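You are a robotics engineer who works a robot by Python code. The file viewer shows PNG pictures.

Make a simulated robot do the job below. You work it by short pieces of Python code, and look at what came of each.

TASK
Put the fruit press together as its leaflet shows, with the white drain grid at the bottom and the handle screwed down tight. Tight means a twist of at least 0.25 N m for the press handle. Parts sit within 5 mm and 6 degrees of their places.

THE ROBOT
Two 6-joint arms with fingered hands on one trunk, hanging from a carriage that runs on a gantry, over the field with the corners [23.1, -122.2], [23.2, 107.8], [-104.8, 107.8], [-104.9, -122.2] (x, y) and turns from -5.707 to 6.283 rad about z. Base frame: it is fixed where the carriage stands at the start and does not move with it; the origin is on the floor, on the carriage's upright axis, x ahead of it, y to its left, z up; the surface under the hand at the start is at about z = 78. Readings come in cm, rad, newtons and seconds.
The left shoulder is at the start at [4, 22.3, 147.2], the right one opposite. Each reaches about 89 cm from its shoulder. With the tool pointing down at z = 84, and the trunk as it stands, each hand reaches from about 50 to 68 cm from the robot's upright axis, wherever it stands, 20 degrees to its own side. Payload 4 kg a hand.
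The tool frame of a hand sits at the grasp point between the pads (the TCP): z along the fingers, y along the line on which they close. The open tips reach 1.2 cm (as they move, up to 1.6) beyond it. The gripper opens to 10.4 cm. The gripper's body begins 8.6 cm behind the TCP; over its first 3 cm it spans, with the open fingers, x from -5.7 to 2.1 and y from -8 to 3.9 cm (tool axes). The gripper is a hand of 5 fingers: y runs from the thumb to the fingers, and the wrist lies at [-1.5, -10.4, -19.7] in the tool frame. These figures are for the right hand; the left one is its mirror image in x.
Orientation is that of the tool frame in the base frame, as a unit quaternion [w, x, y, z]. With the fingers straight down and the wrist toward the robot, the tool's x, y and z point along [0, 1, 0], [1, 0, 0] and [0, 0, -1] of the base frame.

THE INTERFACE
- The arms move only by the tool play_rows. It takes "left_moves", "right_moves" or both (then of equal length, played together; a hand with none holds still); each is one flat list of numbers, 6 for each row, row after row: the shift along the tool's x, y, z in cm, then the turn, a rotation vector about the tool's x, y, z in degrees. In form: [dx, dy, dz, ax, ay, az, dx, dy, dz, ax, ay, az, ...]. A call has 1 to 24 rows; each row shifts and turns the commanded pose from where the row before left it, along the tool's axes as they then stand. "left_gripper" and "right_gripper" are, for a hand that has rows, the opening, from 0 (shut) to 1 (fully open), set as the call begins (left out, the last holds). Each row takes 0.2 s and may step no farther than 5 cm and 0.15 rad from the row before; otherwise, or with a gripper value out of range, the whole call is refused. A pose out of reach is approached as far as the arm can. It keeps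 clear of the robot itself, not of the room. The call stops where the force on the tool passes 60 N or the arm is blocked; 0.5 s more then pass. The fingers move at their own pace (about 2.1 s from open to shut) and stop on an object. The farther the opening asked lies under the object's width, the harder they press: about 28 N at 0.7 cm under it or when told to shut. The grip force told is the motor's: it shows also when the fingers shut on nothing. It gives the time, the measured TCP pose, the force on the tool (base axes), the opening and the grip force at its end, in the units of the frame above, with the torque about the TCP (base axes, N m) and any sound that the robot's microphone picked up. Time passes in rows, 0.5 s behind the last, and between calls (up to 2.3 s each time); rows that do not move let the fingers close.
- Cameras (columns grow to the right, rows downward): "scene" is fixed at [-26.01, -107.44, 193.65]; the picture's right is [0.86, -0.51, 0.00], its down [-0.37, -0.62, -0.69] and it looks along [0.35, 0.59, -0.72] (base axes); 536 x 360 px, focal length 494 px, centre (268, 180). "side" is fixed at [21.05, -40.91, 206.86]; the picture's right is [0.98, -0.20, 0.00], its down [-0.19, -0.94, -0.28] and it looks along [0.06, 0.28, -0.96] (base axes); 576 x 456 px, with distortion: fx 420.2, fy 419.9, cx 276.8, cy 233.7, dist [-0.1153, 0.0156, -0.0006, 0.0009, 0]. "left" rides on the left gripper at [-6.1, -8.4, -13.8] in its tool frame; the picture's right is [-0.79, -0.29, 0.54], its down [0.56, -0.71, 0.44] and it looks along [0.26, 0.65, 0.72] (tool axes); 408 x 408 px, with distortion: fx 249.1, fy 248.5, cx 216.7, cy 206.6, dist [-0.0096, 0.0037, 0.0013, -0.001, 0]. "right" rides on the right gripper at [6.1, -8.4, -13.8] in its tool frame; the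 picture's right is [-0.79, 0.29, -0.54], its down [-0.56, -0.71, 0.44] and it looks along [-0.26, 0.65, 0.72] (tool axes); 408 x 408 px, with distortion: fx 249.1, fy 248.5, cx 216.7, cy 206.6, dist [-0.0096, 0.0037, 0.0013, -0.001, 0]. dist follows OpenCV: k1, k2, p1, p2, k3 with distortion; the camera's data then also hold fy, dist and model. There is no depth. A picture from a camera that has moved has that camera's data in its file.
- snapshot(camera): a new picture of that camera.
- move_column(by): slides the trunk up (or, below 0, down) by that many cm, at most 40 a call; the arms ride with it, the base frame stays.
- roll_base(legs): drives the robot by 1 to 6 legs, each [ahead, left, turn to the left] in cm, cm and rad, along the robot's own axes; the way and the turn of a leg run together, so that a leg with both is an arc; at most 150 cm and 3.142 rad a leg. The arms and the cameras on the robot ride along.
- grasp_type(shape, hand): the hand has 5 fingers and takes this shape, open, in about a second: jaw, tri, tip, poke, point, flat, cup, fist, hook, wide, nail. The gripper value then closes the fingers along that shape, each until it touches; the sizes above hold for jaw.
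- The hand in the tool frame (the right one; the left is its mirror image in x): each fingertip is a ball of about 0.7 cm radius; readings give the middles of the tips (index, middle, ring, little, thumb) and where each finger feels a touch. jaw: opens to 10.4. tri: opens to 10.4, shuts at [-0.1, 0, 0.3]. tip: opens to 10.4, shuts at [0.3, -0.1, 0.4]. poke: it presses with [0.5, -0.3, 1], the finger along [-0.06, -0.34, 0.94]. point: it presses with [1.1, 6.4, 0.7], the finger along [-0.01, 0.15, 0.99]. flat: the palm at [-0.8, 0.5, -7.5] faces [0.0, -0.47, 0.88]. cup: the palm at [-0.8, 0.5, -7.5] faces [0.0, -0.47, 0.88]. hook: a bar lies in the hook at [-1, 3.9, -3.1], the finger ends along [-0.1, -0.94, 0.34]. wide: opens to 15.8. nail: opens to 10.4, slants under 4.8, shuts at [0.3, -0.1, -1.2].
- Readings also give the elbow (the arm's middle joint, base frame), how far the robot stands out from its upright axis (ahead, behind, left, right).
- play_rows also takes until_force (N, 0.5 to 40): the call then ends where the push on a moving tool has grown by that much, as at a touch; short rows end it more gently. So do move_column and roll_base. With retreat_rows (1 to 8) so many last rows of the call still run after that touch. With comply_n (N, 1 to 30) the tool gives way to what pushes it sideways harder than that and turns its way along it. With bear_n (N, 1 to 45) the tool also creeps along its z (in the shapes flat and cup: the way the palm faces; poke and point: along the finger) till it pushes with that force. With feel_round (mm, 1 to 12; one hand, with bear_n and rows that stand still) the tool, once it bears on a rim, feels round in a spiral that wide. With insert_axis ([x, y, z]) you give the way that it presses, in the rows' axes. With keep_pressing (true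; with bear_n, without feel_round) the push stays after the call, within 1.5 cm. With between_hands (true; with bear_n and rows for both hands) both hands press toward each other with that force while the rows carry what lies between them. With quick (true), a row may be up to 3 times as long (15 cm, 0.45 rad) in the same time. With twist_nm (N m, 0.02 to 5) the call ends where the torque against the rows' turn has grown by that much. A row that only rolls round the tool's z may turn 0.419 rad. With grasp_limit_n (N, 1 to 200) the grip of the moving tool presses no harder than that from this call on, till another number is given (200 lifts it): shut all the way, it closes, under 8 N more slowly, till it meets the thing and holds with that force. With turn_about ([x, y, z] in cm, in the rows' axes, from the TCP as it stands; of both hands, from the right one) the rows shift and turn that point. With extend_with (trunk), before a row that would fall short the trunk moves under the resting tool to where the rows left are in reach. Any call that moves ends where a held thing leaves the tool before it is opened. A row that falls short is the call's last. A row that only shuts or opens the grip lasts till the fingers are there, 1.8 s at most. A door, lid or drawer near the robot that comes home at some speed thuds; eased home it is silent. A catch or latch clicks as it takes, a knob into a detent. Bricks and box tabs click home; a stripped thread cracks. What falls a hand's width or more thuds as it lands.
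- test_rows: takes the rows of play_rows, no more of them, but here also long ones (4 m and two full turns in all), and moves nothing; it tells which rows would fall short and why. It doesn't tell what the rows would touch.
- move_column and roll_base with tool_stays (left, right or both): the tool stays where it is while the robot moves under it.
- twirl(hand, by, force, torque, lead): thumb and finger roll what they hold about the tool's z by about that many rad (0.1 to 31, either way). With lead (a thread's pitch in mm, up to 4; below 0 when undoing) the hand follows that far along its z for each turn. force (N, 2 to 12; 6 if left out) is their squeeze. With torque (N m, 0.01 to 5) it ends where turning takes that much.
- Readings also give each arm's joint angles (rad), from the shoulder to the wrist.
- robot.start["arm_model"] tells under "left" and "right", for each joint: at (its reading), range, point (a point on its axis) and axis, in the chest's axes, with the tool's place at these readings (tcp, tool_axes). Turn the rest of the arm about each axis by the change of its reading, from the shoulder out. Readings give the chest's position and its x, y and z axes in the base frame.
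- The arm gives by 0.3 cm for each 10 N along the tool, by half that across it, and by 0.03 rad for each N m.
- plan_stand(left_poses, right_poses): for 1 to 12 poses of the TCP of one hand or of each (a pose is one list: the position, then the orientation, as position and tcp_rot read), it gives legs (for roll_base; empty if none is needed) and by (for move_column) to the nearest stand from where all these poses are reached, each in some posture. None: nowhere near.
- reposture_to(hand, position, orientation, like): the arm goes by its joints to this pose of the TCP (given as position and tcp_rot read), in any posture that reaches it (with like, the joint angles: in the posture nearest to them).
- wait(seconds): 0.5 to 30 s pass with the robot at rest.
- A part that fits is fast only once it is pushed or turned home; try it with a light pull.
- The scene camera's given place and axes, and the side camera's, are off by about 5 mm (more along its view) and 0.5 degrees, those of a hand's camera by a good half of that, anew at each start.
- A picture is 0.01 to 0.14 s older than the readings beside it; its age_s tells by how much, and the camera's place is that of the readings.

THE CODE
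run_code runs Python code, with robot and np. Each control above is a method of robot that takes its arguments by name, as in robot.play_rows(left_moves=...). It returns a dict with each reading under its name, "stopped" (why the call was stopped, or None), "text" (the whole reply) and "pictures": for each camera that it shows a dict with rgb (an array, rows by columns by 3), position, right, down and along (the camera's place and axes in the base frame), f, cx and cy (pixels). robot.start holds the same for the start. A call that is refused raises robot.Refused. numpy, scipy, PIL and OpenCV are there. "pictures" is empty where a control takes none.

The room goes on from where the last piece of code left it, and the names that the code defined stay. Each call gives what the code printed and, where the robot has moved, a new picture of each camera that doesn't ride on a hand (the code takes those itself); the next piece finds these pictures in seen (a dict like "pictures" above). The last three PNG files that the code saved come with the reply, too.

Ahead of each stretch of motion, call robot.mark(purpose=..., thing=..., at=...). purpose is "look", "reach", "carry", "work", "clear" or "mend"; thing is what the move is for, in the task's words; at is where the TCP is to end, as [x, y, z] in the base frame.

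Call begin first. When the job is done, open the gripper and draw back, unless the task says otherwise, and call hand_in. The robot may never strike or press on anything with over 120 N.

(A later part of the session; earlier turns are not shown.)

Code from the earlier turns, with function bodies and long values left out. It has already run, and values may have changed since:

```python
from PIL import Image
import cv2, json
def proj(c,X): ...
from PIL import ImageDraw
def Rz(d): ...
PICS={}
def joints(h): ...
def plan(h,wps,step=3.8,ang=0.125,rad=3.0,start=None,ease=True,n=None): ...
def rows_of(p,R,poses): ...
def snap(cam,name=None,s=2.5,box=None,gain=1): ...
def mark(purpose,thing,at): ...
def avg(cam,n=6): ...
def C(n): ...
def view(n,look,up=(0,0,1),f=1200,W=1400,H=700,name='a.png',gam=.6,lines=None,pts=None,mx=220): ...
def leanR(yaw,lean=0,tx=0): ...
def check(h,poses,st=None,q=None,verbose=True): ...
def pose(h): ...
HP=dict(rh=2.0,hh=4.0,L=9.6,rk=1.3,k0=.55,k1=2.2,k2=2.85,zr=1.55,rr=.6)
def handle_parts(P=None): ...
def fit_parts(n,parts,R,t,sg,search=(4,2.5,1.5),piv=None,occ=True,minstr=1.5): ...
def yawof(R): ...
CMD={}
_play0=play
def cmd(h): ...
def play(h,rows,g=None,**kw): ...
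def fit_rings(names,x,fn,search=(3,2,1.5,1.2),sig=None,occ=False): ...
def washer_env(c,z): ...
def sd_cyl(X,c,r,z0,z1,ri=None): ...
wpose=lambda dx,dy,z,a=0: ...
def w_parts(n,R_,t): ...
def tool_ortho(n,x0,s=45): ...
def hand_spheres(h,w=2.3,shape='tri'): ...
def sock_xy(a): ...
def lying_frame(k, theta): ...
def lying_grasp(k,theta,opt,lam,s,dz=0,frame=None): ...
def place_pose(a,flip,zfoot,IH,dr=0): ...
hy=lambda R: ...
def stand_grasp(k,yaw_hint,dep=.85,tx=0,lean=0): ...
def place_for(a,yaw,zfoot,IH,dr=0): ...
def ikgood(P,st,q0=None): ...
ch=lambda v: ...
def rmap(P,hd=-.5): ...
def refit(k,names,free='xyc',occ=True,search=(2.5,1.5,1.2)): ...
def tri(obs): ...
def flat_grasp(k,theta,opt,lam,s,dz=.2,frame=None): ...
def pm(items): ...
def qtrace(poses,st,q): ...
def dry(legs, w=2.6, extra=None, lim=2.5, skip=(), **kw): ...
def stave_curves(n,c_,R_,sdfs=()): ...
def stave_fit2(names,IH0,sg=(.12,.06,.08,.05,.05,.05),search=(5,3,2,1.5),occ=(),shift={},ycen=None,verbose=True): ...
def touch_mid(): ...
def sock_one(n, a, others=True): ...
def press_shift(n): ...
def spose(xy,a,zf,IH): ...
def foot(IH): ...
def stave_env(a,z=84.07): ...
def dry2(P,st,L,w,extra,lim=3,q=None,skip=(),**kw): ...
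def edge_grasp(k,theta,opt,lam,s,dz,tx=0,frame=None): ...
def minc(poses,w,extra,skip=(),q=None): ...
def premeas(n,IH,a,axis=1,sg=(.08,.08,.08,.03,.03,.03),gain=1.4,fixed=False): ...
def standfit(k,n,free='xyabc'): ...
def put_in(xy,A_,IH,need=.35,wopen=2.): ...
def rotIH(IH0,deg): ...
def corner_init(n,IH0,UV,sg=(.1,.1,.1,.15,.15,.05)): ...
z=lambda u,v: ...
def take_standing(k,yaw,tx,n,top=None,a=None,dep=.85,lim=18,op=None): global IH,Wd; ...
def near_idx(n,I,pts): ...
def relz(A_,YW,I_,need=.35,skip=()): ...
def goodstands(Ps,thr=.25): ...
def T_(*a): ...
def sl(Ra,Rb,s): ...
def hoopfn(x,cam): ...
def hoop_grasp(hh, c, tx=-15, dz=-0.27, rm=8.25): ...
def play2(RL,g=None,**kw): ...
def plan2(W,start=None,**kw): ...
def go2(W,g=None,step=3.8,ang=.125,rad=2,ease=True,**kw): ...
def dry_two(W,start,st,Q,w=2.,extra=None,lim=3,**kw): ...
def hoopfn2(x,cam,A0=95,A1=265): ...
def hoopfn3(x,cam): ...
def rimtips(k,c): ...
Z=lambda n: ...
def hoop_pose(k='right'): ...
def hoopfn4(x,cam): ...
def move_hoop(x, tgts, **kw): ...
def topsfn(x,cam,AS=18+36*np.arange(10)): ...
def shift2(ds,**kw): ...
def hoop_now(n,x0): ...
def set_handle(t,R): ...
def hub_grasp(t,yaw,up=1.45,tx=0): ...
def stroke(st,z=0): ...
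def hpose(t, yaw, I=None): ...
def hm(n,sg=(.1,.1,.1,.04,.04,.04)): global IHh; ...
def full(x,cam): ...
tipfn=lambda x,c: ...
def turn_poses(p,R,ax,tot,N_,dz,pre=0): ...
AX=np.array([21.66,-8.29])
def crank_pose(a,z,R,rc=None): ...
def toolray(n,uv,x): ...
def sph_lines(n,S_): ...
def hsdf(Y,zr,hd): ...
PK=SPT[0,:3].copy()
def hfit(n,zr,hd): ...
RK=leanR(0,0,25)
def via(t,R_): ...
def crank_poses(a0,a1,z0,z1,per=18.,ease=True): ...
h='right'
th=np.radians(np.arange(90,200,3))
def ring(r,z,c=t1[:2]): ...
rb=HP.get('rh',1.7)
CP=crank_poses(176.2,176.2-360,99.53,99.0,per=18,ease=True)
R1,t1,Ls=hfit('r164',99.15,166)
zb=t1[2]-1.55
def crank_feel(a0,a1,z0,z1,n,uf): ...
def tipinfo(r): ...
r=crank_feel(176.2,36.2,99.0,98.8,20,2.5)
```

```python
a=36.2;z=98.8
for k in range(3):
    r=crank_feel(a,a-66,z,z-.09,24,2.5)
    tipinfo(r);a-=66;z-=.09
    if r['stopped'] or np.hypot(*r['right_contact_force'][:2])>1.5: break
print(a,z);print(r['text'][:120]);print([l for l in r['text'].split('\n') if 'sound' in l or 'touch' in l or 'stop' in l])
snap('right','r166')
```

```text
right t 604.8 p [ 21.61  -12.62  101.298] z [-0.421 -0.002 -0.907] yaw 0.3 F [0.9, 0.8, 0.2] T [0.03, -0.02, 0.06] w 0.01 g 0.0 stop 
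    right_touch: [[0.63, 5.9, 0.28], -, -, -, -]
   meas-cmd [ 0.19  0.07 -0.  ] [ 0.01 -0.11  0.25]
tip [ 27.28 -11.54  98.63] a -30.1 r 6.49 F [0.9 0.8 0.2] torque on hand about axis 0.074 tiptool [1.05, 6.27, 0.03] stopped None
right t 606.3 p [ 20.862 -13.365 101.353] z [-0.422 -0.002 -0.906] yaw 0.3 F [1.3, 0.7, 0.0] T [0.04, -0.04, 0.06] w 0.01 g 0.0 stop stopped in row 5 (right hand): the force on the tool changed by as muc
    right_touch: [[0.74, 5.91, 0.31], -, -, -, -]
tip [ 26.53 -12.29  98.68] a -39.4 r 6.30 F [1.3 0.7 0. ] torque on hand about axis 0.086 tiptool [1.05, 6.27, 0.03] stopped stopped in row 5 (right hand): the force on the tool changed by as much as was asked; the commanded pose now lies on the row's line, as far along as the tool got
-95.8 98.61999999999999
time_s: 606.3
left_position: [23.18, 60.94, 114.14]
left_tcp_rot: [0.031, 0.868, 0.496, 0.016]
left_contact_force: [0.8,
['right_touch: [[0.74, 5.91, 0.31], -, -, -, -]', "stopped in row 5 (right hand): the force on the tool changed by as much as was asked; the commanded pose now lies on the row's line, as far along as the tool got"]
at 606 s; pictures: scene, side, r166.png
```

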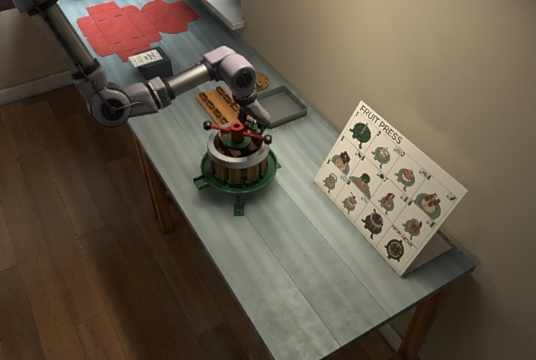

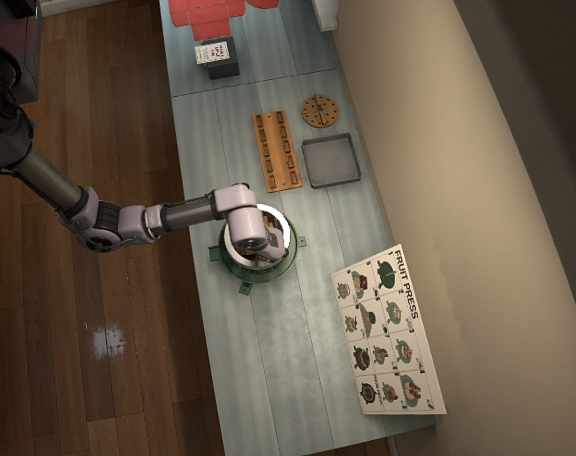

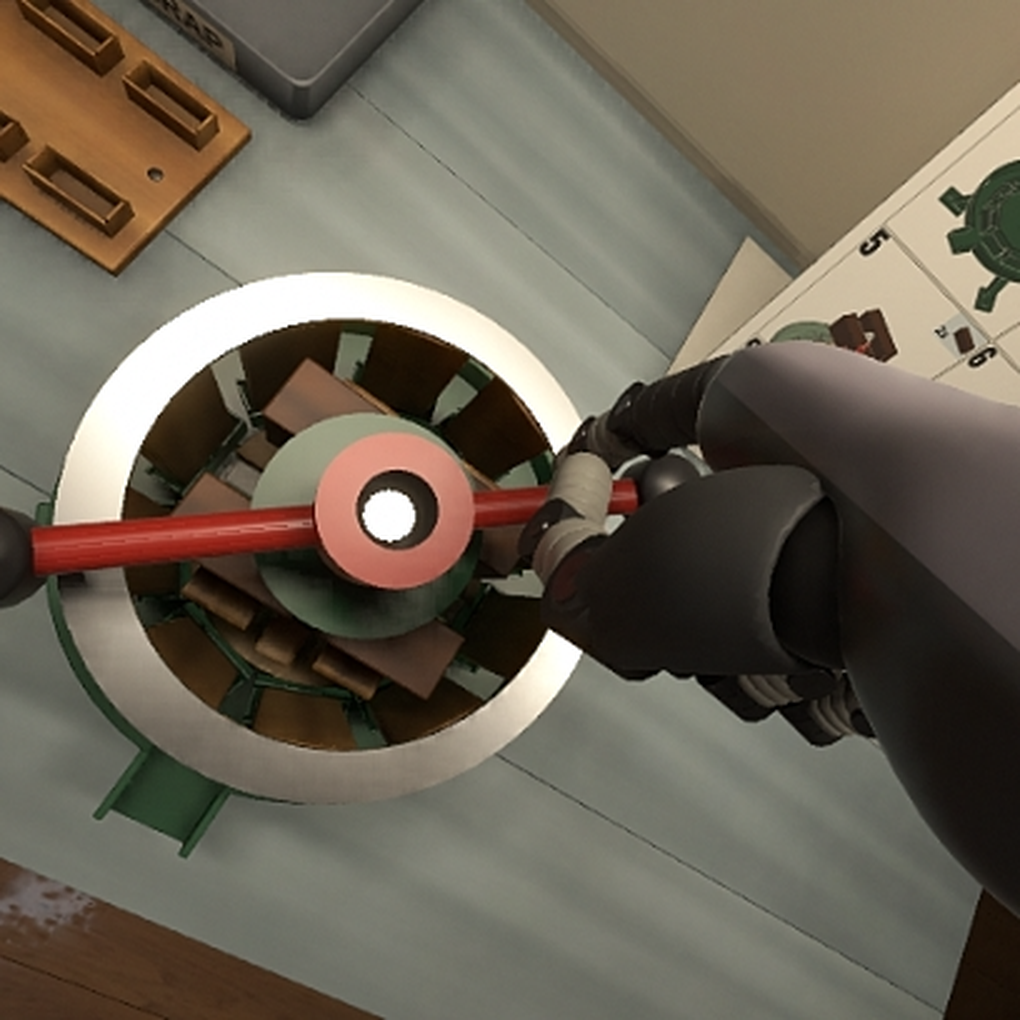

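```python
def tighten(da,n):
    p,R=cmd(h);d=(p+R@PK)[:2]-AX;a0=np.degrees(np.arctan2(d[1],d[0]));z0=(p+R@PK)[2]
    P=[crank_pose(a0-da*s,z0,RK) for s in np.arange(1,n+1)/n]
    mark('work','press handle',P[-1][0])
    rows=np.r_[rows_of(p,R,P),np.zeros((4,6))]
    r=_play0(h,rows,None);CMD[h]['P']=P[-1]
    tipinfo(r);print([l for l in r['text'].split('\n') if any(k in l for k in('sound','touch','stop','mean','heard'))]);return r
p,R=cmd(h);print(p+R@PK,np.hypot(*((p+R@PK)[:2]-AX)))
r=tighten(5,4)
```

```text
[ 26.654 -12.118  98.762] 6.292620936091507
right t 608.0 p [ 20.551 -13.648 101.215] z [-0.421  0.006 -0.907] yaw 0.3 F [2.2, 4.7, 0.0] T [0.07, -0.06, 0.2] w 0.01 g 0.1 stop 
    right_touch: [[0.86, 6.0, 0.14], -, -, -, -]
tip [ 26.39 -12.37  98.64] a -40.7 r 6.24 F [2.2 4.7 0. ] torque on hand about axis 0.312 tiptool [1.25, 6.39, -0.11] stopped None
['left_mean force: [0.32, -0.19, -0.16]', 'right_mean force: [2.4, 4.43, -0.28]', 'right_touch: [[0.86, 6.0, 0.14], -, -, -, -]']
at 608 s; pictures: scene, side
```

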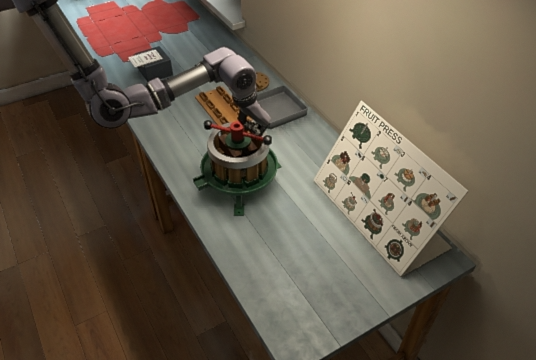

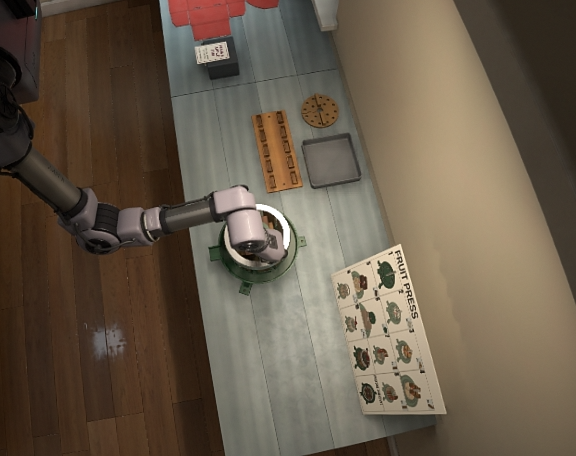

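```python
r=tighten(4,4)
snap('right','r167')
```

```text
right t 609.7 p [ 20.409 -13.899 101.318] z [-0.419  0.005 -0.908] yaw 0.5 F [3.2, 5.0, -0.9] T [0.19, -0.12, 0.25] w 0.01 g 0.0 stop 
    right_touch: [[0.92, 5.93, 0.21], -, -, -, -]
tip [ 26.15 -12.63  98.65] a -44.0 r 6.25 F [ 3.2  5.  -0.9] torque on hand about axis 0.364 tiptool [1.22, 6.34, 0.02] stopped None
['left_mean force: [0.02, 0.33, 0.19]', 'right_mean force: [3.37, 5.76, 0.11]', 'right_touch: [[0.92, 5.93, 0.21], -, -, -, -]']
at 610 s; pictures: scene, side, r167.png
```

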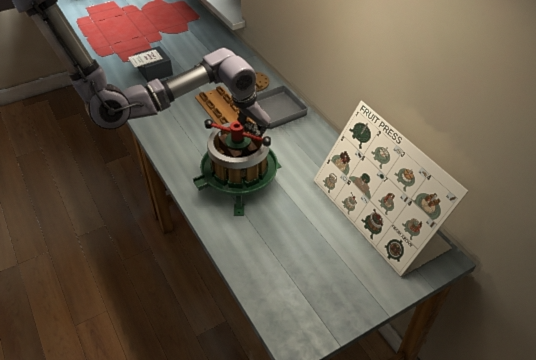

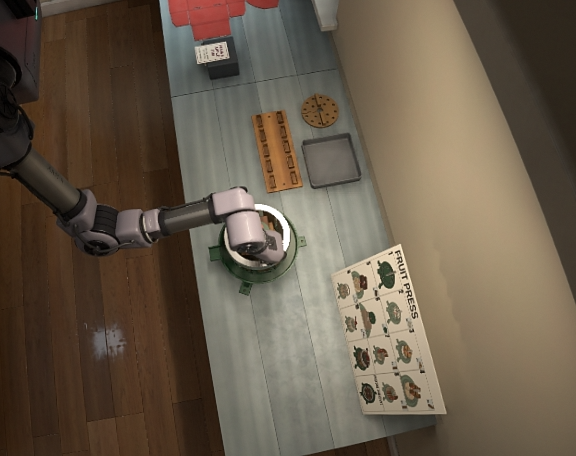

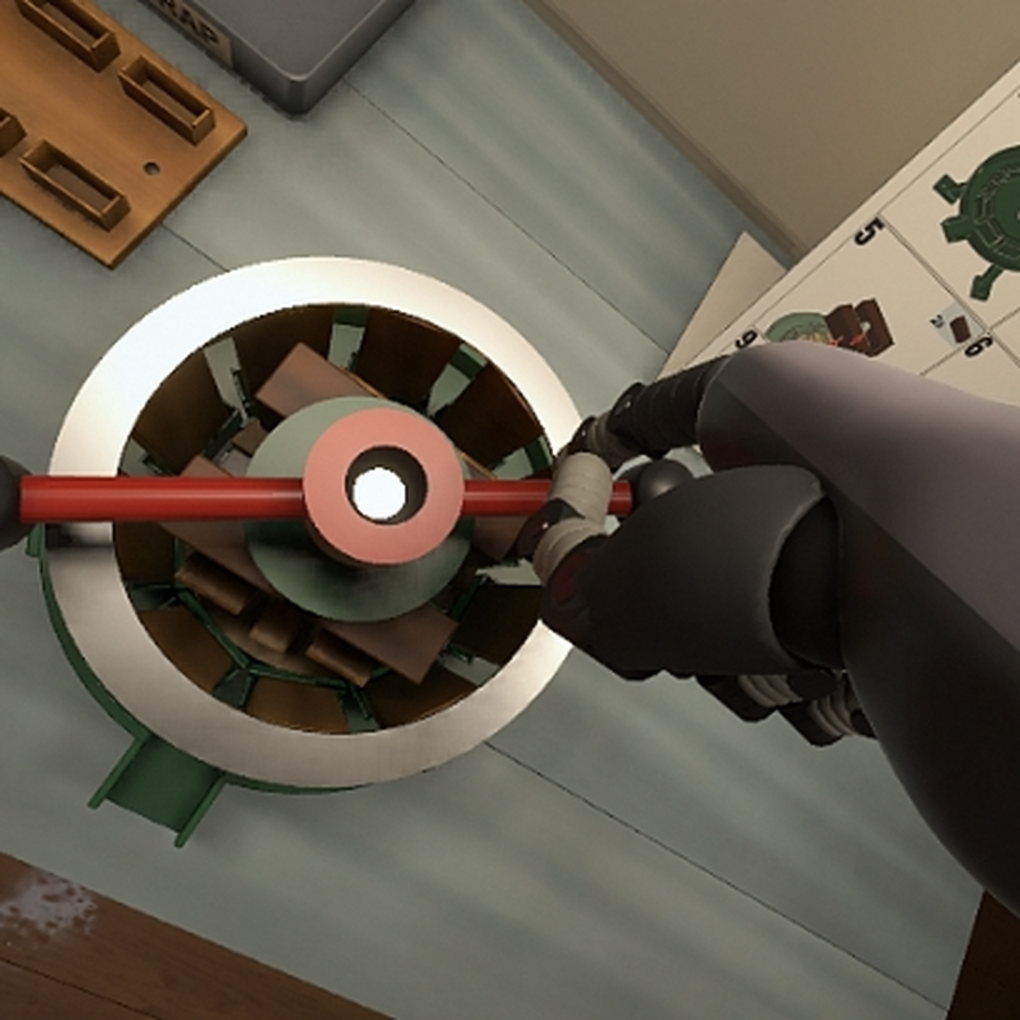

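```python
PICS['SC167']=avg('scene',6)
R1,t1,Ls=fit_parts('SC167',handle_parts(),Rz(-55),np.r_[AX,98.85],(.02,.02,.4,.005,.005,.06),search=(2.5,1.5,1.2),occ=False)
print('scene',t1,yawof(R1))
R1,t1,Ls=hfit('r167',98.85,-55)
view('r167',np.r_[AX,98.5],f=1000,W=1200,H=800,name='a.png',lines=Ls,up=(0,1,0))
```

```text
shift [ 0.002 -0.001  0.002] deg [-0.024  0.002  0.823] n 251
scene [21.662 -8.291 98.852] -54.17683349343317
shift [0.025 0.045 0.183] deg [-1.443 -0.883  0.087] n 307
[21.71 -8.26 95.55] n 239 med 0.13
rod z 99.03  (hoop 95.55) heading -54.9 [-0.015  0.025  1.   ] [21.685 -8.245]
at 610 s; pictures: a.png
```

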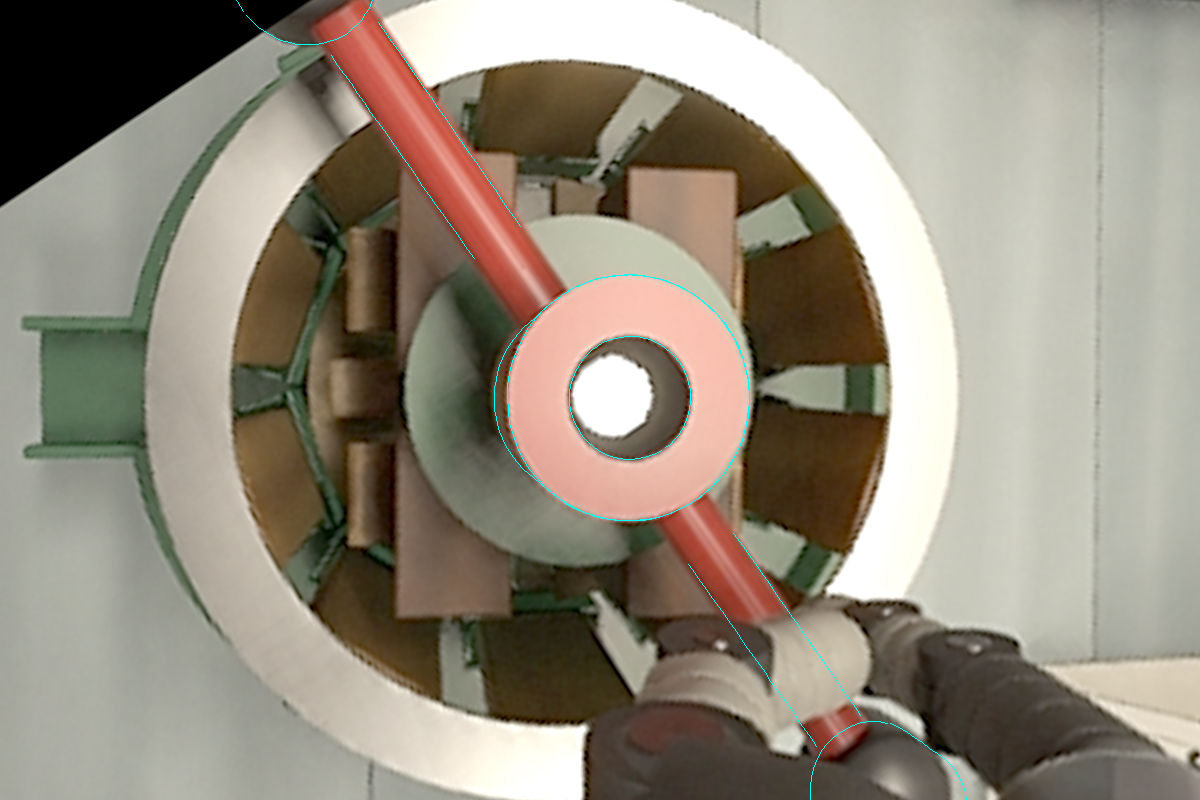

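```python
p,R=cmd(h);tp=p+R@PK;d=tp[:2]-AX;a0=np.degrees(np.arctan2(d[1],d[0]));print(a0,tp)
P=[crank_pose(a0+da,tp[2]+dz,RK) for da,dz in((3,0),(7.5,.05),(12,.5),(15,1.8),(16,4.2),(16,6.6),(16,8.2))]
mark('clear','press handle',P[-1][0])
r=play(h,rows_of(p,R,P))
print([l for l in r['text'].split('\n') if any(k in l for k in('sound','touch','stop','mean','heard'))])
snap('right','r168')
R1,t1,Ls=hfit('r168',98.85,-55)
PICS['SC168']=avg('scene',6)
R1,t1,Ls=fit_parts('SC168',handle_parts(),Rz(-55),np.r_[AX,98.85],(.02,.02,.4,.005,.005,.06),search=(2.5,1.5,1.2),occ=False)
print('scene',t1,yawof(R1))
```

```text
-46.46805627374042 [ 26.068 -12.93   98.762]
right t 611.6 p [ 21.38 -12.9  109.65] z [-0.422  0.002 -0.906] yaw -0.1 F [-0.3, 0.3, 0.1] T [-0.01, 0.02, 0.02] w 0.01 g 0.2 stop 
   meas-cmd [ 0.   -0.14  0.1 ] [ 0.05 -0.02 -0.16]
[]
shift [0.112 0.066 0.011] deg [-1.126 -1.144  0.208] n 345
[21.77 -8.23 95.5 ] n 255 med 0.13
rod z 98.86  (hoop 95.50) heading -54.8 [-0.02  0.02  1.  ] [21.772 -8.224]
shift [ 0.002 -0.001  0.009] deg [-0.029 -0.011  1.803] n 255
scene [21.662 -8.291 98.859] -53.19748051306181
at 612 s; pictures: scene, side, r168.png
```

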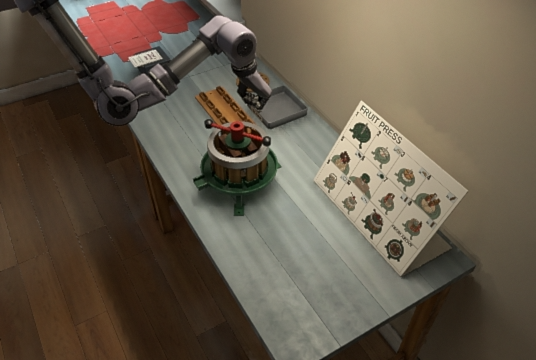

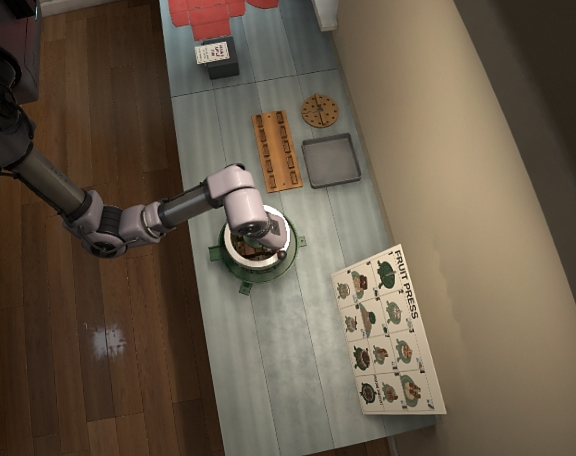

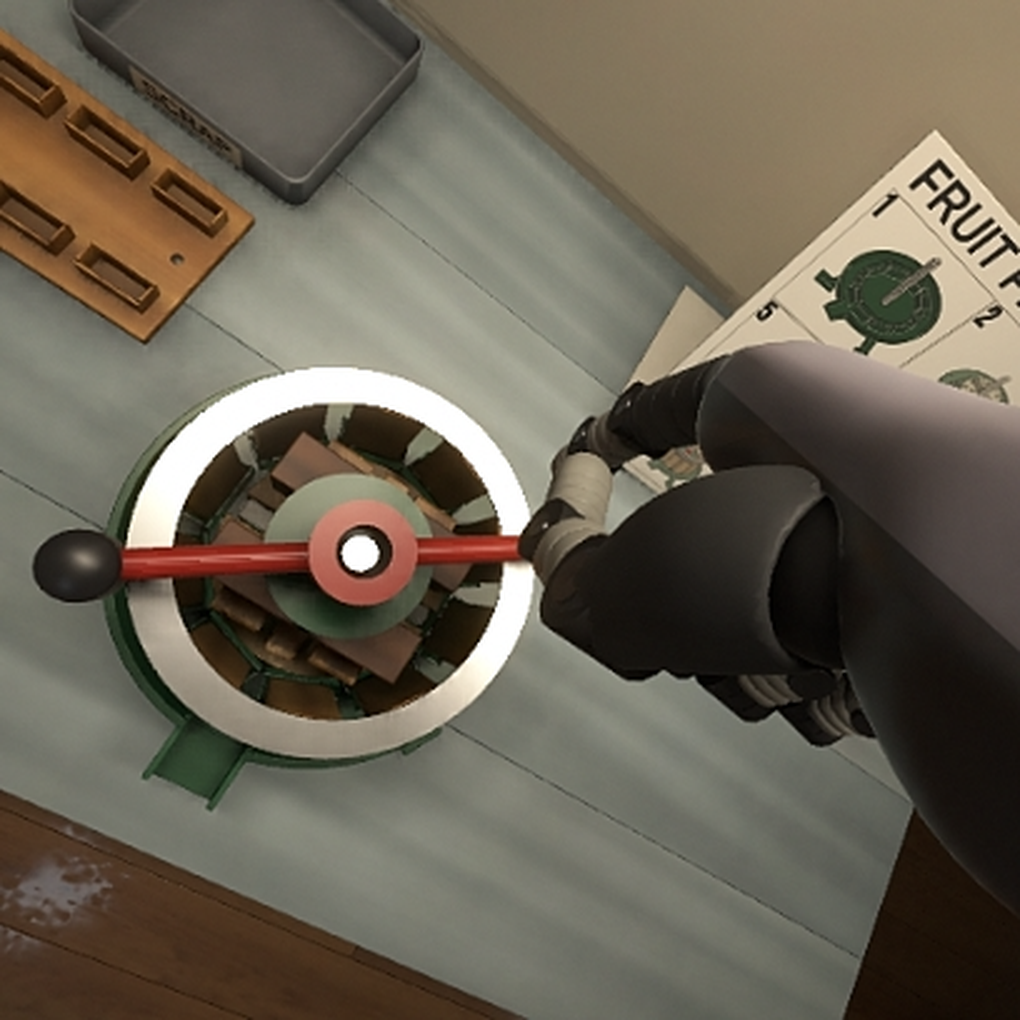

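```python
def patch(n,X,s=5,f=8):
    c=C(n);u,v=proj(c,np.array([X]))[0];g=np.asarray(c['rgb'],np.float32).mean(2)
    M=np.array([[1/f,0,u-s],[0,1/f,v-s]],np.float32)
    return cv2.warpAffine(g,M,(2*s*f,2*s*f),flags=cv2.INTER_CUBIC|cv2.WARP_INVERSE_MAP)
Xk=np.r_[AX+9.6*Rz(125.5)[:2,0],98.85]
A=patch('SC167',Xk,8);B=patch('SC168',Xk,8)
A/=A.mean();B/=B.mean()
W=np.eye(2,3,dtype=np.float32);cc,W=cv2.findTransformECC(A,B,W,cv2.MOTION_TRANSLATION);print(cc,W[:,2]/8)
c=C('SC168');print('px per deg',proj(c,np.array([np.r_[AX+9.6*Rz(126.5)[:2,0],98.85]]))-proj(c,np.array([Xk])))
Image.fromarray(np.clip(np.hstack([A*110,B*110,128+400*(A-B)]),0,255).astype(np.uint8)).resize((1152,384)).save('a.png')
for n,hd in(('r166',-50),('r167',-55),('r168',-55)):
    fit=fit_parts(n,handle_parts(),Rz(hd),np.r_[AX,98.85],(.15,.15,.1,.005,.005,.1),search=(6,4,2.5,1.5),occ=False);print(n,yawof(fit[0]))
```

```text
0.9970268638591626 [-0.004  0.018]
px per deg [[-0.267  0.333]]
shift [0.084 0.053 0.125] deg [-0.166 -0.166 -0.245] n 300
r166 -50.24469087461737
shift [-0.005  0.102  0.149] deg [-0.006 -0.045  0.235] n 299
r167 -54.76533289238239
shift [ 0.102  0.075 -0.088] deg [-0.366 -0.272  0.195] n 346
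r168 -54.80542623312203
at 612 s; pictures: a.png
```

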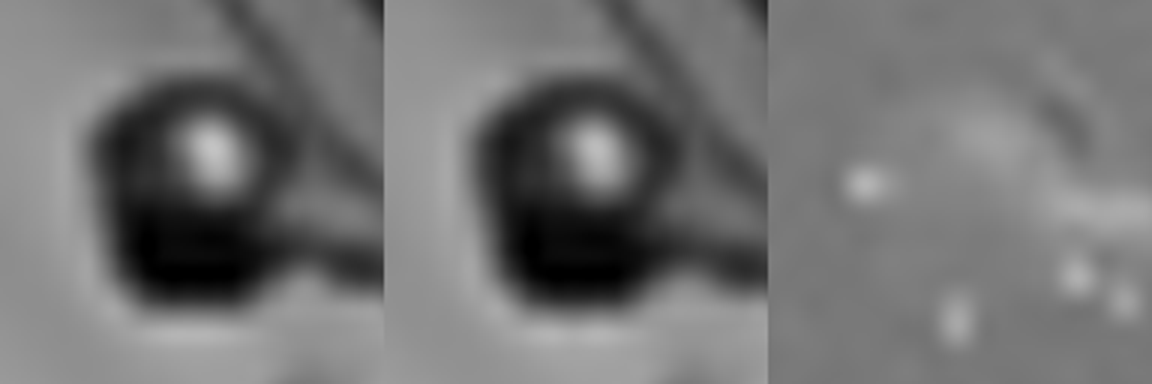

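```python
p,R=cmd(h)
tgt=np.array([-1.,-18.,117.])
rows,poses=plan(h,[(p+[-3,-.7,4],R),(tgt,R)],3.8,.125,3.0,start=cmd(h))
print(check(h,poses)[:2],len(rows))
t=robot.test_rows(right_moves=[float(x) for x in rows.ravel()]);print(t['text'][:400])
```

```text
n 9 err 16.10 margin 0.00 maxstep 0.59 min|q5| 1.00 elbow 1.86 q [-0.698  1.555  0.     2.513  1.193 -1.002  0.699]
(16.095230674178353, 0.0) 9
right hand would fall short: row 5, 6, 7, 8, 9 (row 5: the arm can't take that pose from this posture; short by 1.1 cm and 0.0 rad; the last pose is in reach with the trunk moved by -45.0 cm; with extend_with the robot looks for a place from which the rows are in reach)
right fingertips at the last pose, as now bent (base frame): [[4.7, -16.9, 114.2], [0.7, -19.0, 122.3], [0.8, -20.6, 122.9], [0.8
at 612 s; pictures: scene, side
```

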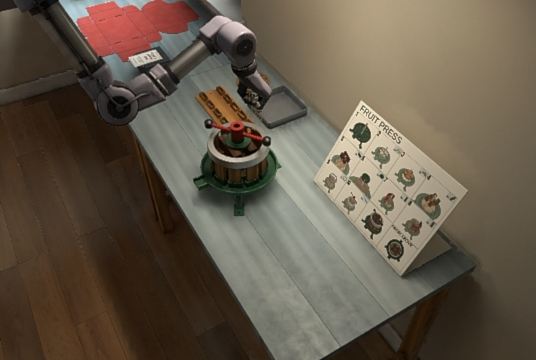

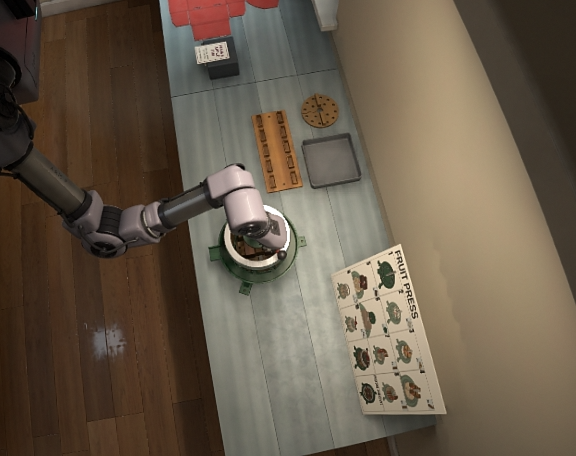

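```python
for tgt,ln in (((3,-24,113),0),((0,-24,113),-10),((2,-20,114),-15),((2,-28,114),0)):
    R2=leanR(0,0,ln)
    rows,poses=plan(h,[(p+[-3,-1.5,2.5],leanR(0,0,20)),(np.array(tgt,float),R2)],3.8,.125,3.0,start=cmd(h))
    e=check(h,poses)[:2]
    t=robot.test_rows(right_moves=[float(x) for x in rows.ravel()]);print(tgt,ln,e,len(rows),t['text'][:330],'\n')
```

```text
n 8 err 16.69 margin 0.00 maxstep 0.65 min|q5| 0.33 elbow 1.89 q [-1.152  1.34   0.     2.13  -0.074 -0.362  1.288]
(3, -24, 113) 0 (16.693627448969167, 0.0) 8 right hand would fall short: row 4, 5, 6, 7, 8 (row 4: the arm can't take that pose from this posture; short by 1.4 cm and 0.035 rad; the last pose is in reach with the trunk moved by -55.0 cm; with extend_with the robot looks for a place from which the rows are in reach)
right fingertips at the last pose, as now bent (base fram 

n 9 err 22.63 margin 0.00 maxstep 1.71 min|q5| 0.31 elbow 1.89 q [-0.963  1.263  0.     2.03  -1.507 -0.326  2.699]
(0, -24, 113) -10 (22.62525751319718, 0.0) 9 right hand would fall short: row 4, 5, 6, 7, 8, 9 (row 4: the arm can't take that pose from this posture; short by 1.4 cm and 0.035 rad; the last pose is in reach with the trunk moved by -60.0 cm; with extend_with the robot looks for a place from which the rows are in reach)
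right fingertips at the last pose, as now bent (base f 

n 8 err 20.07 margin 0.00 maxstep 0.89 min|q5| 0.41 elbow 1.89 q [-1.152  1.547  0.     2.114 -1.369 -0.762  2.684]
(2, -20, 114) -15 (20.065843652447473, 0.0) 8 right hand would fall short: row 4, 5, 6, 7, 8 (row 4: the arm can't take that pose from this posture; short by 2.0 cm and 0.07 rad; the last pose is in reach with the trunk moved by -55.0 cm; with extend_with the robot looks for a place from which the rows are in reach)
right fingertips at the last pose, as now bent (base frame 

n 9 err 27.62 margin 0.19 maxstep 0.62 min|q5| 0.34 elbow 1.89 q [-0.87   1.518  0.     2.147  1.316 -0.336  0.237]
(2, -28, 114) 0 (27.61759311427747, 0.18855127340899314) 9 right hand would fall short: row 4, 5, 6, 7, 8, 9 (row 4: the arm can't take that pose from this posture; short by 1.2 cm and 0.017 rad; the last pose is in reach with the trunk moved by -55.0 cm; with extend_with the robot looks for a place from which the rows are in reach)
right fingertips at the last pose, as now bent (base f
at 612 s; pictures: scene, side
```

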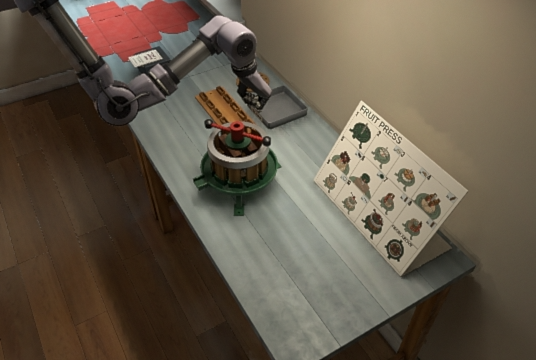

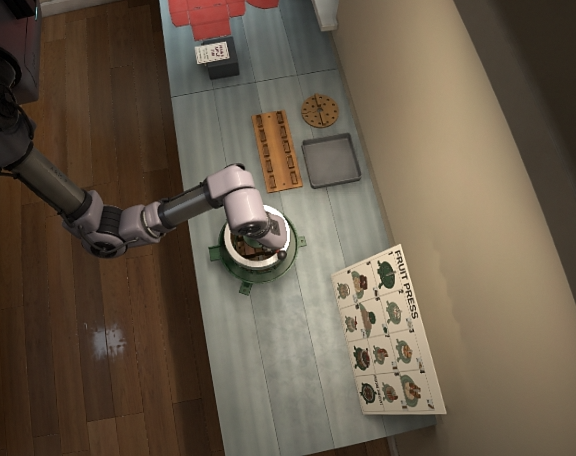

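```python
print(np.round(leanR(0,0,25),2),np.round(leanR(0,0,0),2),joints(h))
print([j['range'] for j in robot.start['arm_model']['right']['joints']] if 'joints' in robot.start['arm_model']['right'] else robot.start['arm_model']['right'].keys())
import io,contextlib
res=[]
for tgt in ((3,-14,112),(0,-14,112),(3,-24,112),(4,-10,114)):
  for ln in (25,35,45):
    R2=leanR(0,0,ln)
    rows,poses=plan(h,[(p+[-3,-.5,1.5],leanR(0,0,25+(ln-25)*.2)),(np.array(tgt,float),R2)],3.8,.125,3.0,start=cmd(h))
    print(tgt,ln,end=' ');e=check(h,poses)[:2]
```

```text
[[ 0.    0.91 -0.42]
 [ 1.    0.    0.  ]
 [ 0.   -0.42 -0.91]] [[ 0.  1.  0.]
 [ 1.  0.  0.]
 [ 0.  0. -1.]] [ 0.188  0.386  0.     1.798  0.396 -1.759  0.079]
dict_keys(['at', 'range', 'point', 'axis', 'slides', 'tcp', 'tool_axes'])
(3, -14, 112) 25 n 7 err 5.34 margin 0.10 maxstep 0.35 min|q5| 1.22 elbow 1.87 q [-0.647  1.173  0.     2.412  0.826 -1.221  0.696]
(3, -14, 112) 35 n 7 err 0.01 margin 0.18 maxstep 0.18 min|q5| 1.38 elbow 1.85 q [-0.548  1.199  0.     2.327  0.915 -1.377  0.697]
(3, -14, 112) 45 n 7 err 0.00 margin 0.06 maxstep 0.10 min|q5| 1.82 elbow 1.84 q [-0.248  0.823  0.     2.21   0.874 -1.893  0.466]
(0, -14, 112) 25 n 8 err 9.77 margin 0.02 maxstep 0.29 min|q5| 1.27 elbow 1.87 q [-0.673  1.098  0.     2.493  0.873 -1.273  0.61 ]
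(0, -14, 112) 35 n 8 err 3.52 margin 0.12 maxstep 0.32 min|q5| 1.35 elbow 1.85 q [-0.623  1.197  0.     2.398  0.935 -1.361  0.706]
(0, -14, 112) 45 n 8 err 0.01 margin 0.09 maxstep 0.13 min|q5| 1.66 elbow 1.84 q [-0.447  1.054  0.     2.299  0.981 -1.66   0.607]
(3, -24, 112) 25 n 8 err 13.11 margin 0.23 maxstep 0.59 min|q5| 0.80 elbow 1.87 q [-0.739  1.545  0.     2.227  1.196 -0.804  0.535]
(3, -24, 112) 35 n 8 err 5.54 margin 0.20 maxstep 0.59 min|q5| 0.81 elbow 1.85 q [-0.812  1.702  0.     2.121  1.265 -0.806  0.635]
(3, -24, 112) 45 n 8 err 0.00 margin 0.14 maxstep 0.19 min|q5| 1.27 elbow 1.84 q [-0.545  1.434  0.     2.021  1.266 -1.267  0.456]
(4, -10, 114) 25 n 7 err 0.03 margin 0.03 maxstep 0.23 min|q5| 1.25 elbow 1.87 q [-0.662  1.254  0.     2.482  0.701 -1.254  0.897]
(4, -10, 114) 35 n 7 err 0.00 margin 0.11 maxstep 0.12 min|q5| 1.79 elbow 1.85 q [-0.297  0.784  0.     2.39   0.766 -1.841  0.552]
(4, -10, 114) 45 n 7 err 4.46 margin 0.00 maxstep 0.09 min|q5| 1.81 elbow 1.84 q [-0.116  0.592  0.     2.27   0.731 -2.007  0.431]
at 612 s; pictures: none, as the robot has not moved
```

```python
tgt=np.array([2.,-14.,112.5]);R2=leanR(0,0,41)
rows,poses=plan(h,[(p+[-3,-.3,1.8],leanR(0,0,27)),(tgt,R2)],3.4,.125,3.0,start=cmd(h))
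e=check(h,poses)[:2]
t=robot.test_rows(right_moves=[float(x) for x in rows.ravel()]);print(t['text'][:500])
if 'would fall short' not in t['text']:
    mark('clear','press handle',tgt)
    r=play(h,rows,1.0)
    print([l for l in r['text'].split('\n') if l.startswith('right_') or 'sound' in l])
    snap('right','r169')
```

```text
n 8 err 0.01 margin 0.13 maxstep 0.13 min|q5| 1.62 elbow 1.85 q [-0.424  1.062  0.     2.302  0.961 -1.619  0.61 ]
every row is in reach
right fingertips at the last pose, as now bent (base frame): [[6.7, -12.9, 108.2], [5.2, -15.0, 117.1], [5.4, -16.6, 117.7], [5.5, -18.2, 118.1], [6.1, -12.3, 112.4]]
right t 613.7 p [  2.008 -13.861 112.272] z [-0.657 -0.    -0.754] yaw -0.3 F [-0.1, 0.4, -0.3] T [0.03, 0.01, 0.01] w 0.01 g 0.1 stop 
   meas-cmd [ 0.01  0.14 -0.23] [-0.14  0.04 -0.15]
['right_position: [2.11, -13.97, 112.28]', 'right_tcp_rot: [-0.246, 0.663, 0.662, -0.249]', 'right_contact_force: [-0.1, 0.4, -0.3]', 'right_torque: [0.03, 0.01, 0.01]', 'right_width: 0.01', 'right_gripper_force: 0.1', 'right_shape: point', 'right_fingertips: [[1.21, 6.17, 0.01], [-1.05, -0.75, -5.71], [-2.63, -0.9, -6.29], [-4.19, -1.08, -6.69], [1.7, 3.08, -2.77]]', 'right_joint angles: [-0.401, 1.002, 0.0, 2.297, 0.925, -1.669, 0.585]', 'right_elbow: [-23.61, -25.21, 134.87]']
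at 614 s; pictures: scene, side, r169.png
```

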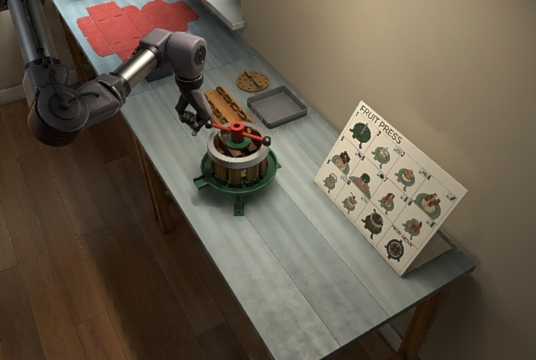

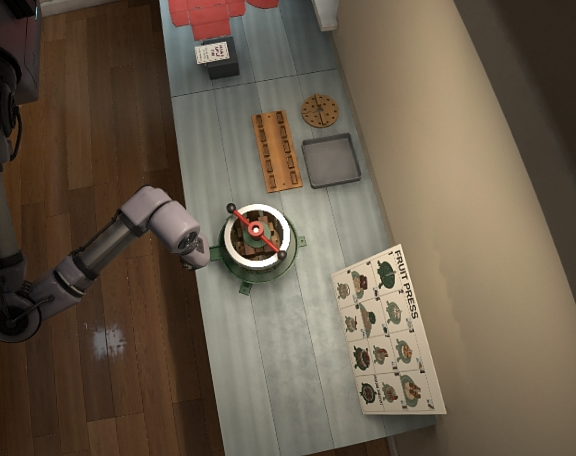

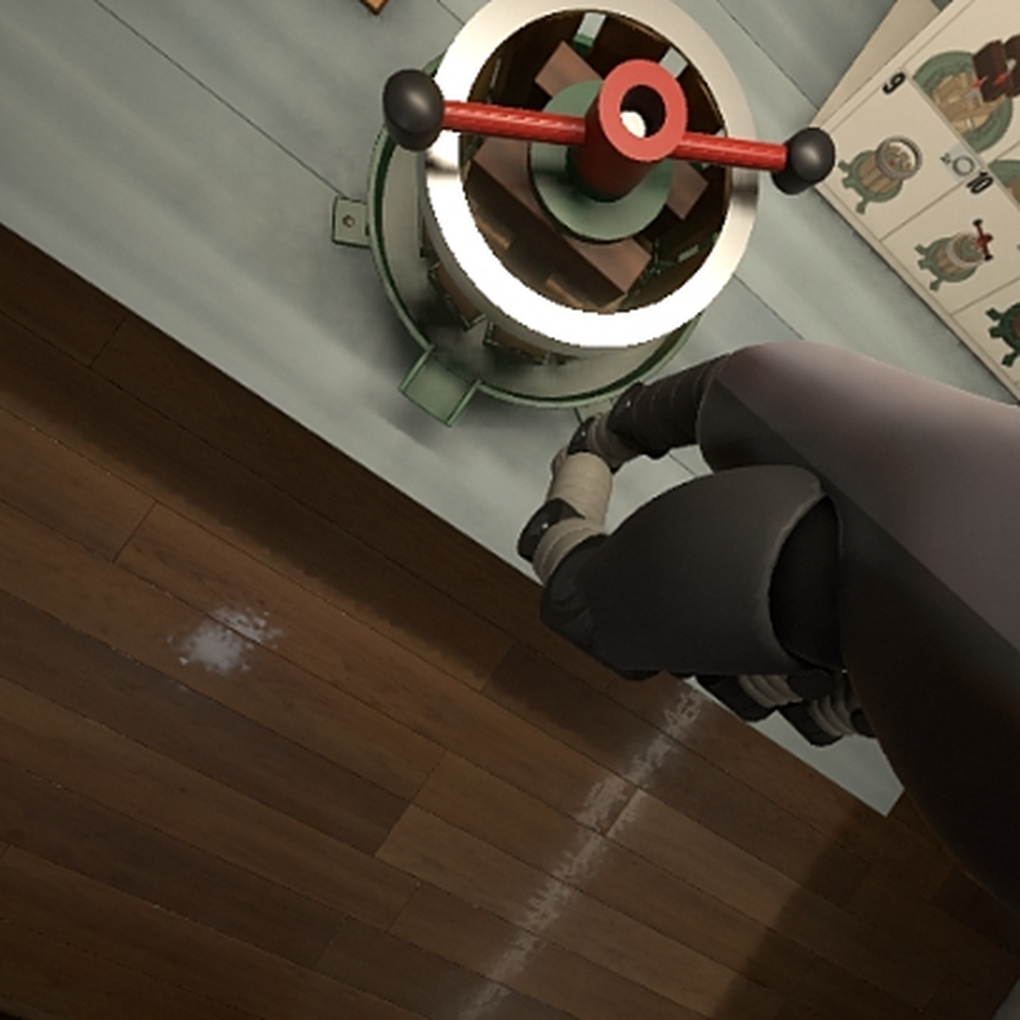

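```python
mark('clear','press handle',pose(h)[0])
r=robot.grasp_type(shape='jaw',hand='right')
print([l for l in r['text'].split('\n') if any(k in l for k in('right_width','right_shape','right_contact','sound','touch'))])
PICS['SC170']=avg('scene',8);PICS['SD170']=avg('side',8)
R1,t1,Ls=fit_parts('SC170',handle_parts(),Rz(-54.5),np.r_[AX,98.85],(.02,.02,.4,.005,.005,.06),search=(2.5,1.5,1.2),occ=False)
print('handle',t1,yawof(R1))
print(fit_rings(['r168'],[21.67,-8.31,95.48],full,search=(4,2.5,1.5),sig=[1,1,.3]))
s0=robot.start['pictures']
a=np.hstack([s0['side']['rgb'],np.clip(C('SD170')['rgb'],0,255).astype(np.uint8)])
Image.fromarray(a).resize((a.shape[1]*3//2,a.shape[0]*3//2),Image.LANCZOS).save('a.png')
view('SC170',np.r_[AX,89],f=3000,W=1100,H=900,name='b.png')
# top-down rectification at the dark blocks' top
def ortho(n,z,half=9,s=50):
    c=C(n);g=(np.arange(2*half*s)/s-half);X,Y=np.meshgrid(g,-g);P=np.c_[X.ravel()+AX[0],Y.ravel()+AX[1],np.full(X.size,z)]
    uv=proj(c,P).astype(np.float32);im=cv2.remap(np.asarray(c['rgb'],np.float32),uv[:,0].reshape(X.shape),uv[:,1].reshape(X.shape),cv2.INTER_CUBIC)
    I=Image.fromarray(np.clip(255*(np.clip(im,0,255)/220)**.6,0,255).astype(np.uint8));d=ImageDraw.Draw(I)
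    for k in range(-half,half+1):
        for j in range(-half,half+1): x,y=(k+half)*s,(j+half)*s;d.ellipse([x-1,y-1,x+1,y+1],fill=(0,255,255) if k and j else (255,255,0))
    return I
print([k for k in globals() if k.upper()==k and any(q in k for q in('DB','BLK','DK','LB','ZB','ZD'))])
ortho('r168',95.4).save('c.png')
```

```text
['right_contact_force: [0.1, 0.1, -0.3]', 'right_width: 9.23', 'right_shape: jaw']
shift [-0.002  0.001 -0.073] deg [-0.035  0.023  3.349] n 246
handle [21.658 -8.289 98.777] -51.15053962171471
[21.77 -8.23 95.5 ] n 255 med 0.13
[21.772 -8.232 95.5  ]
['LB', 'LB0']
at 622 s; pictures: scene, side, a.png, b.png, c.png
```

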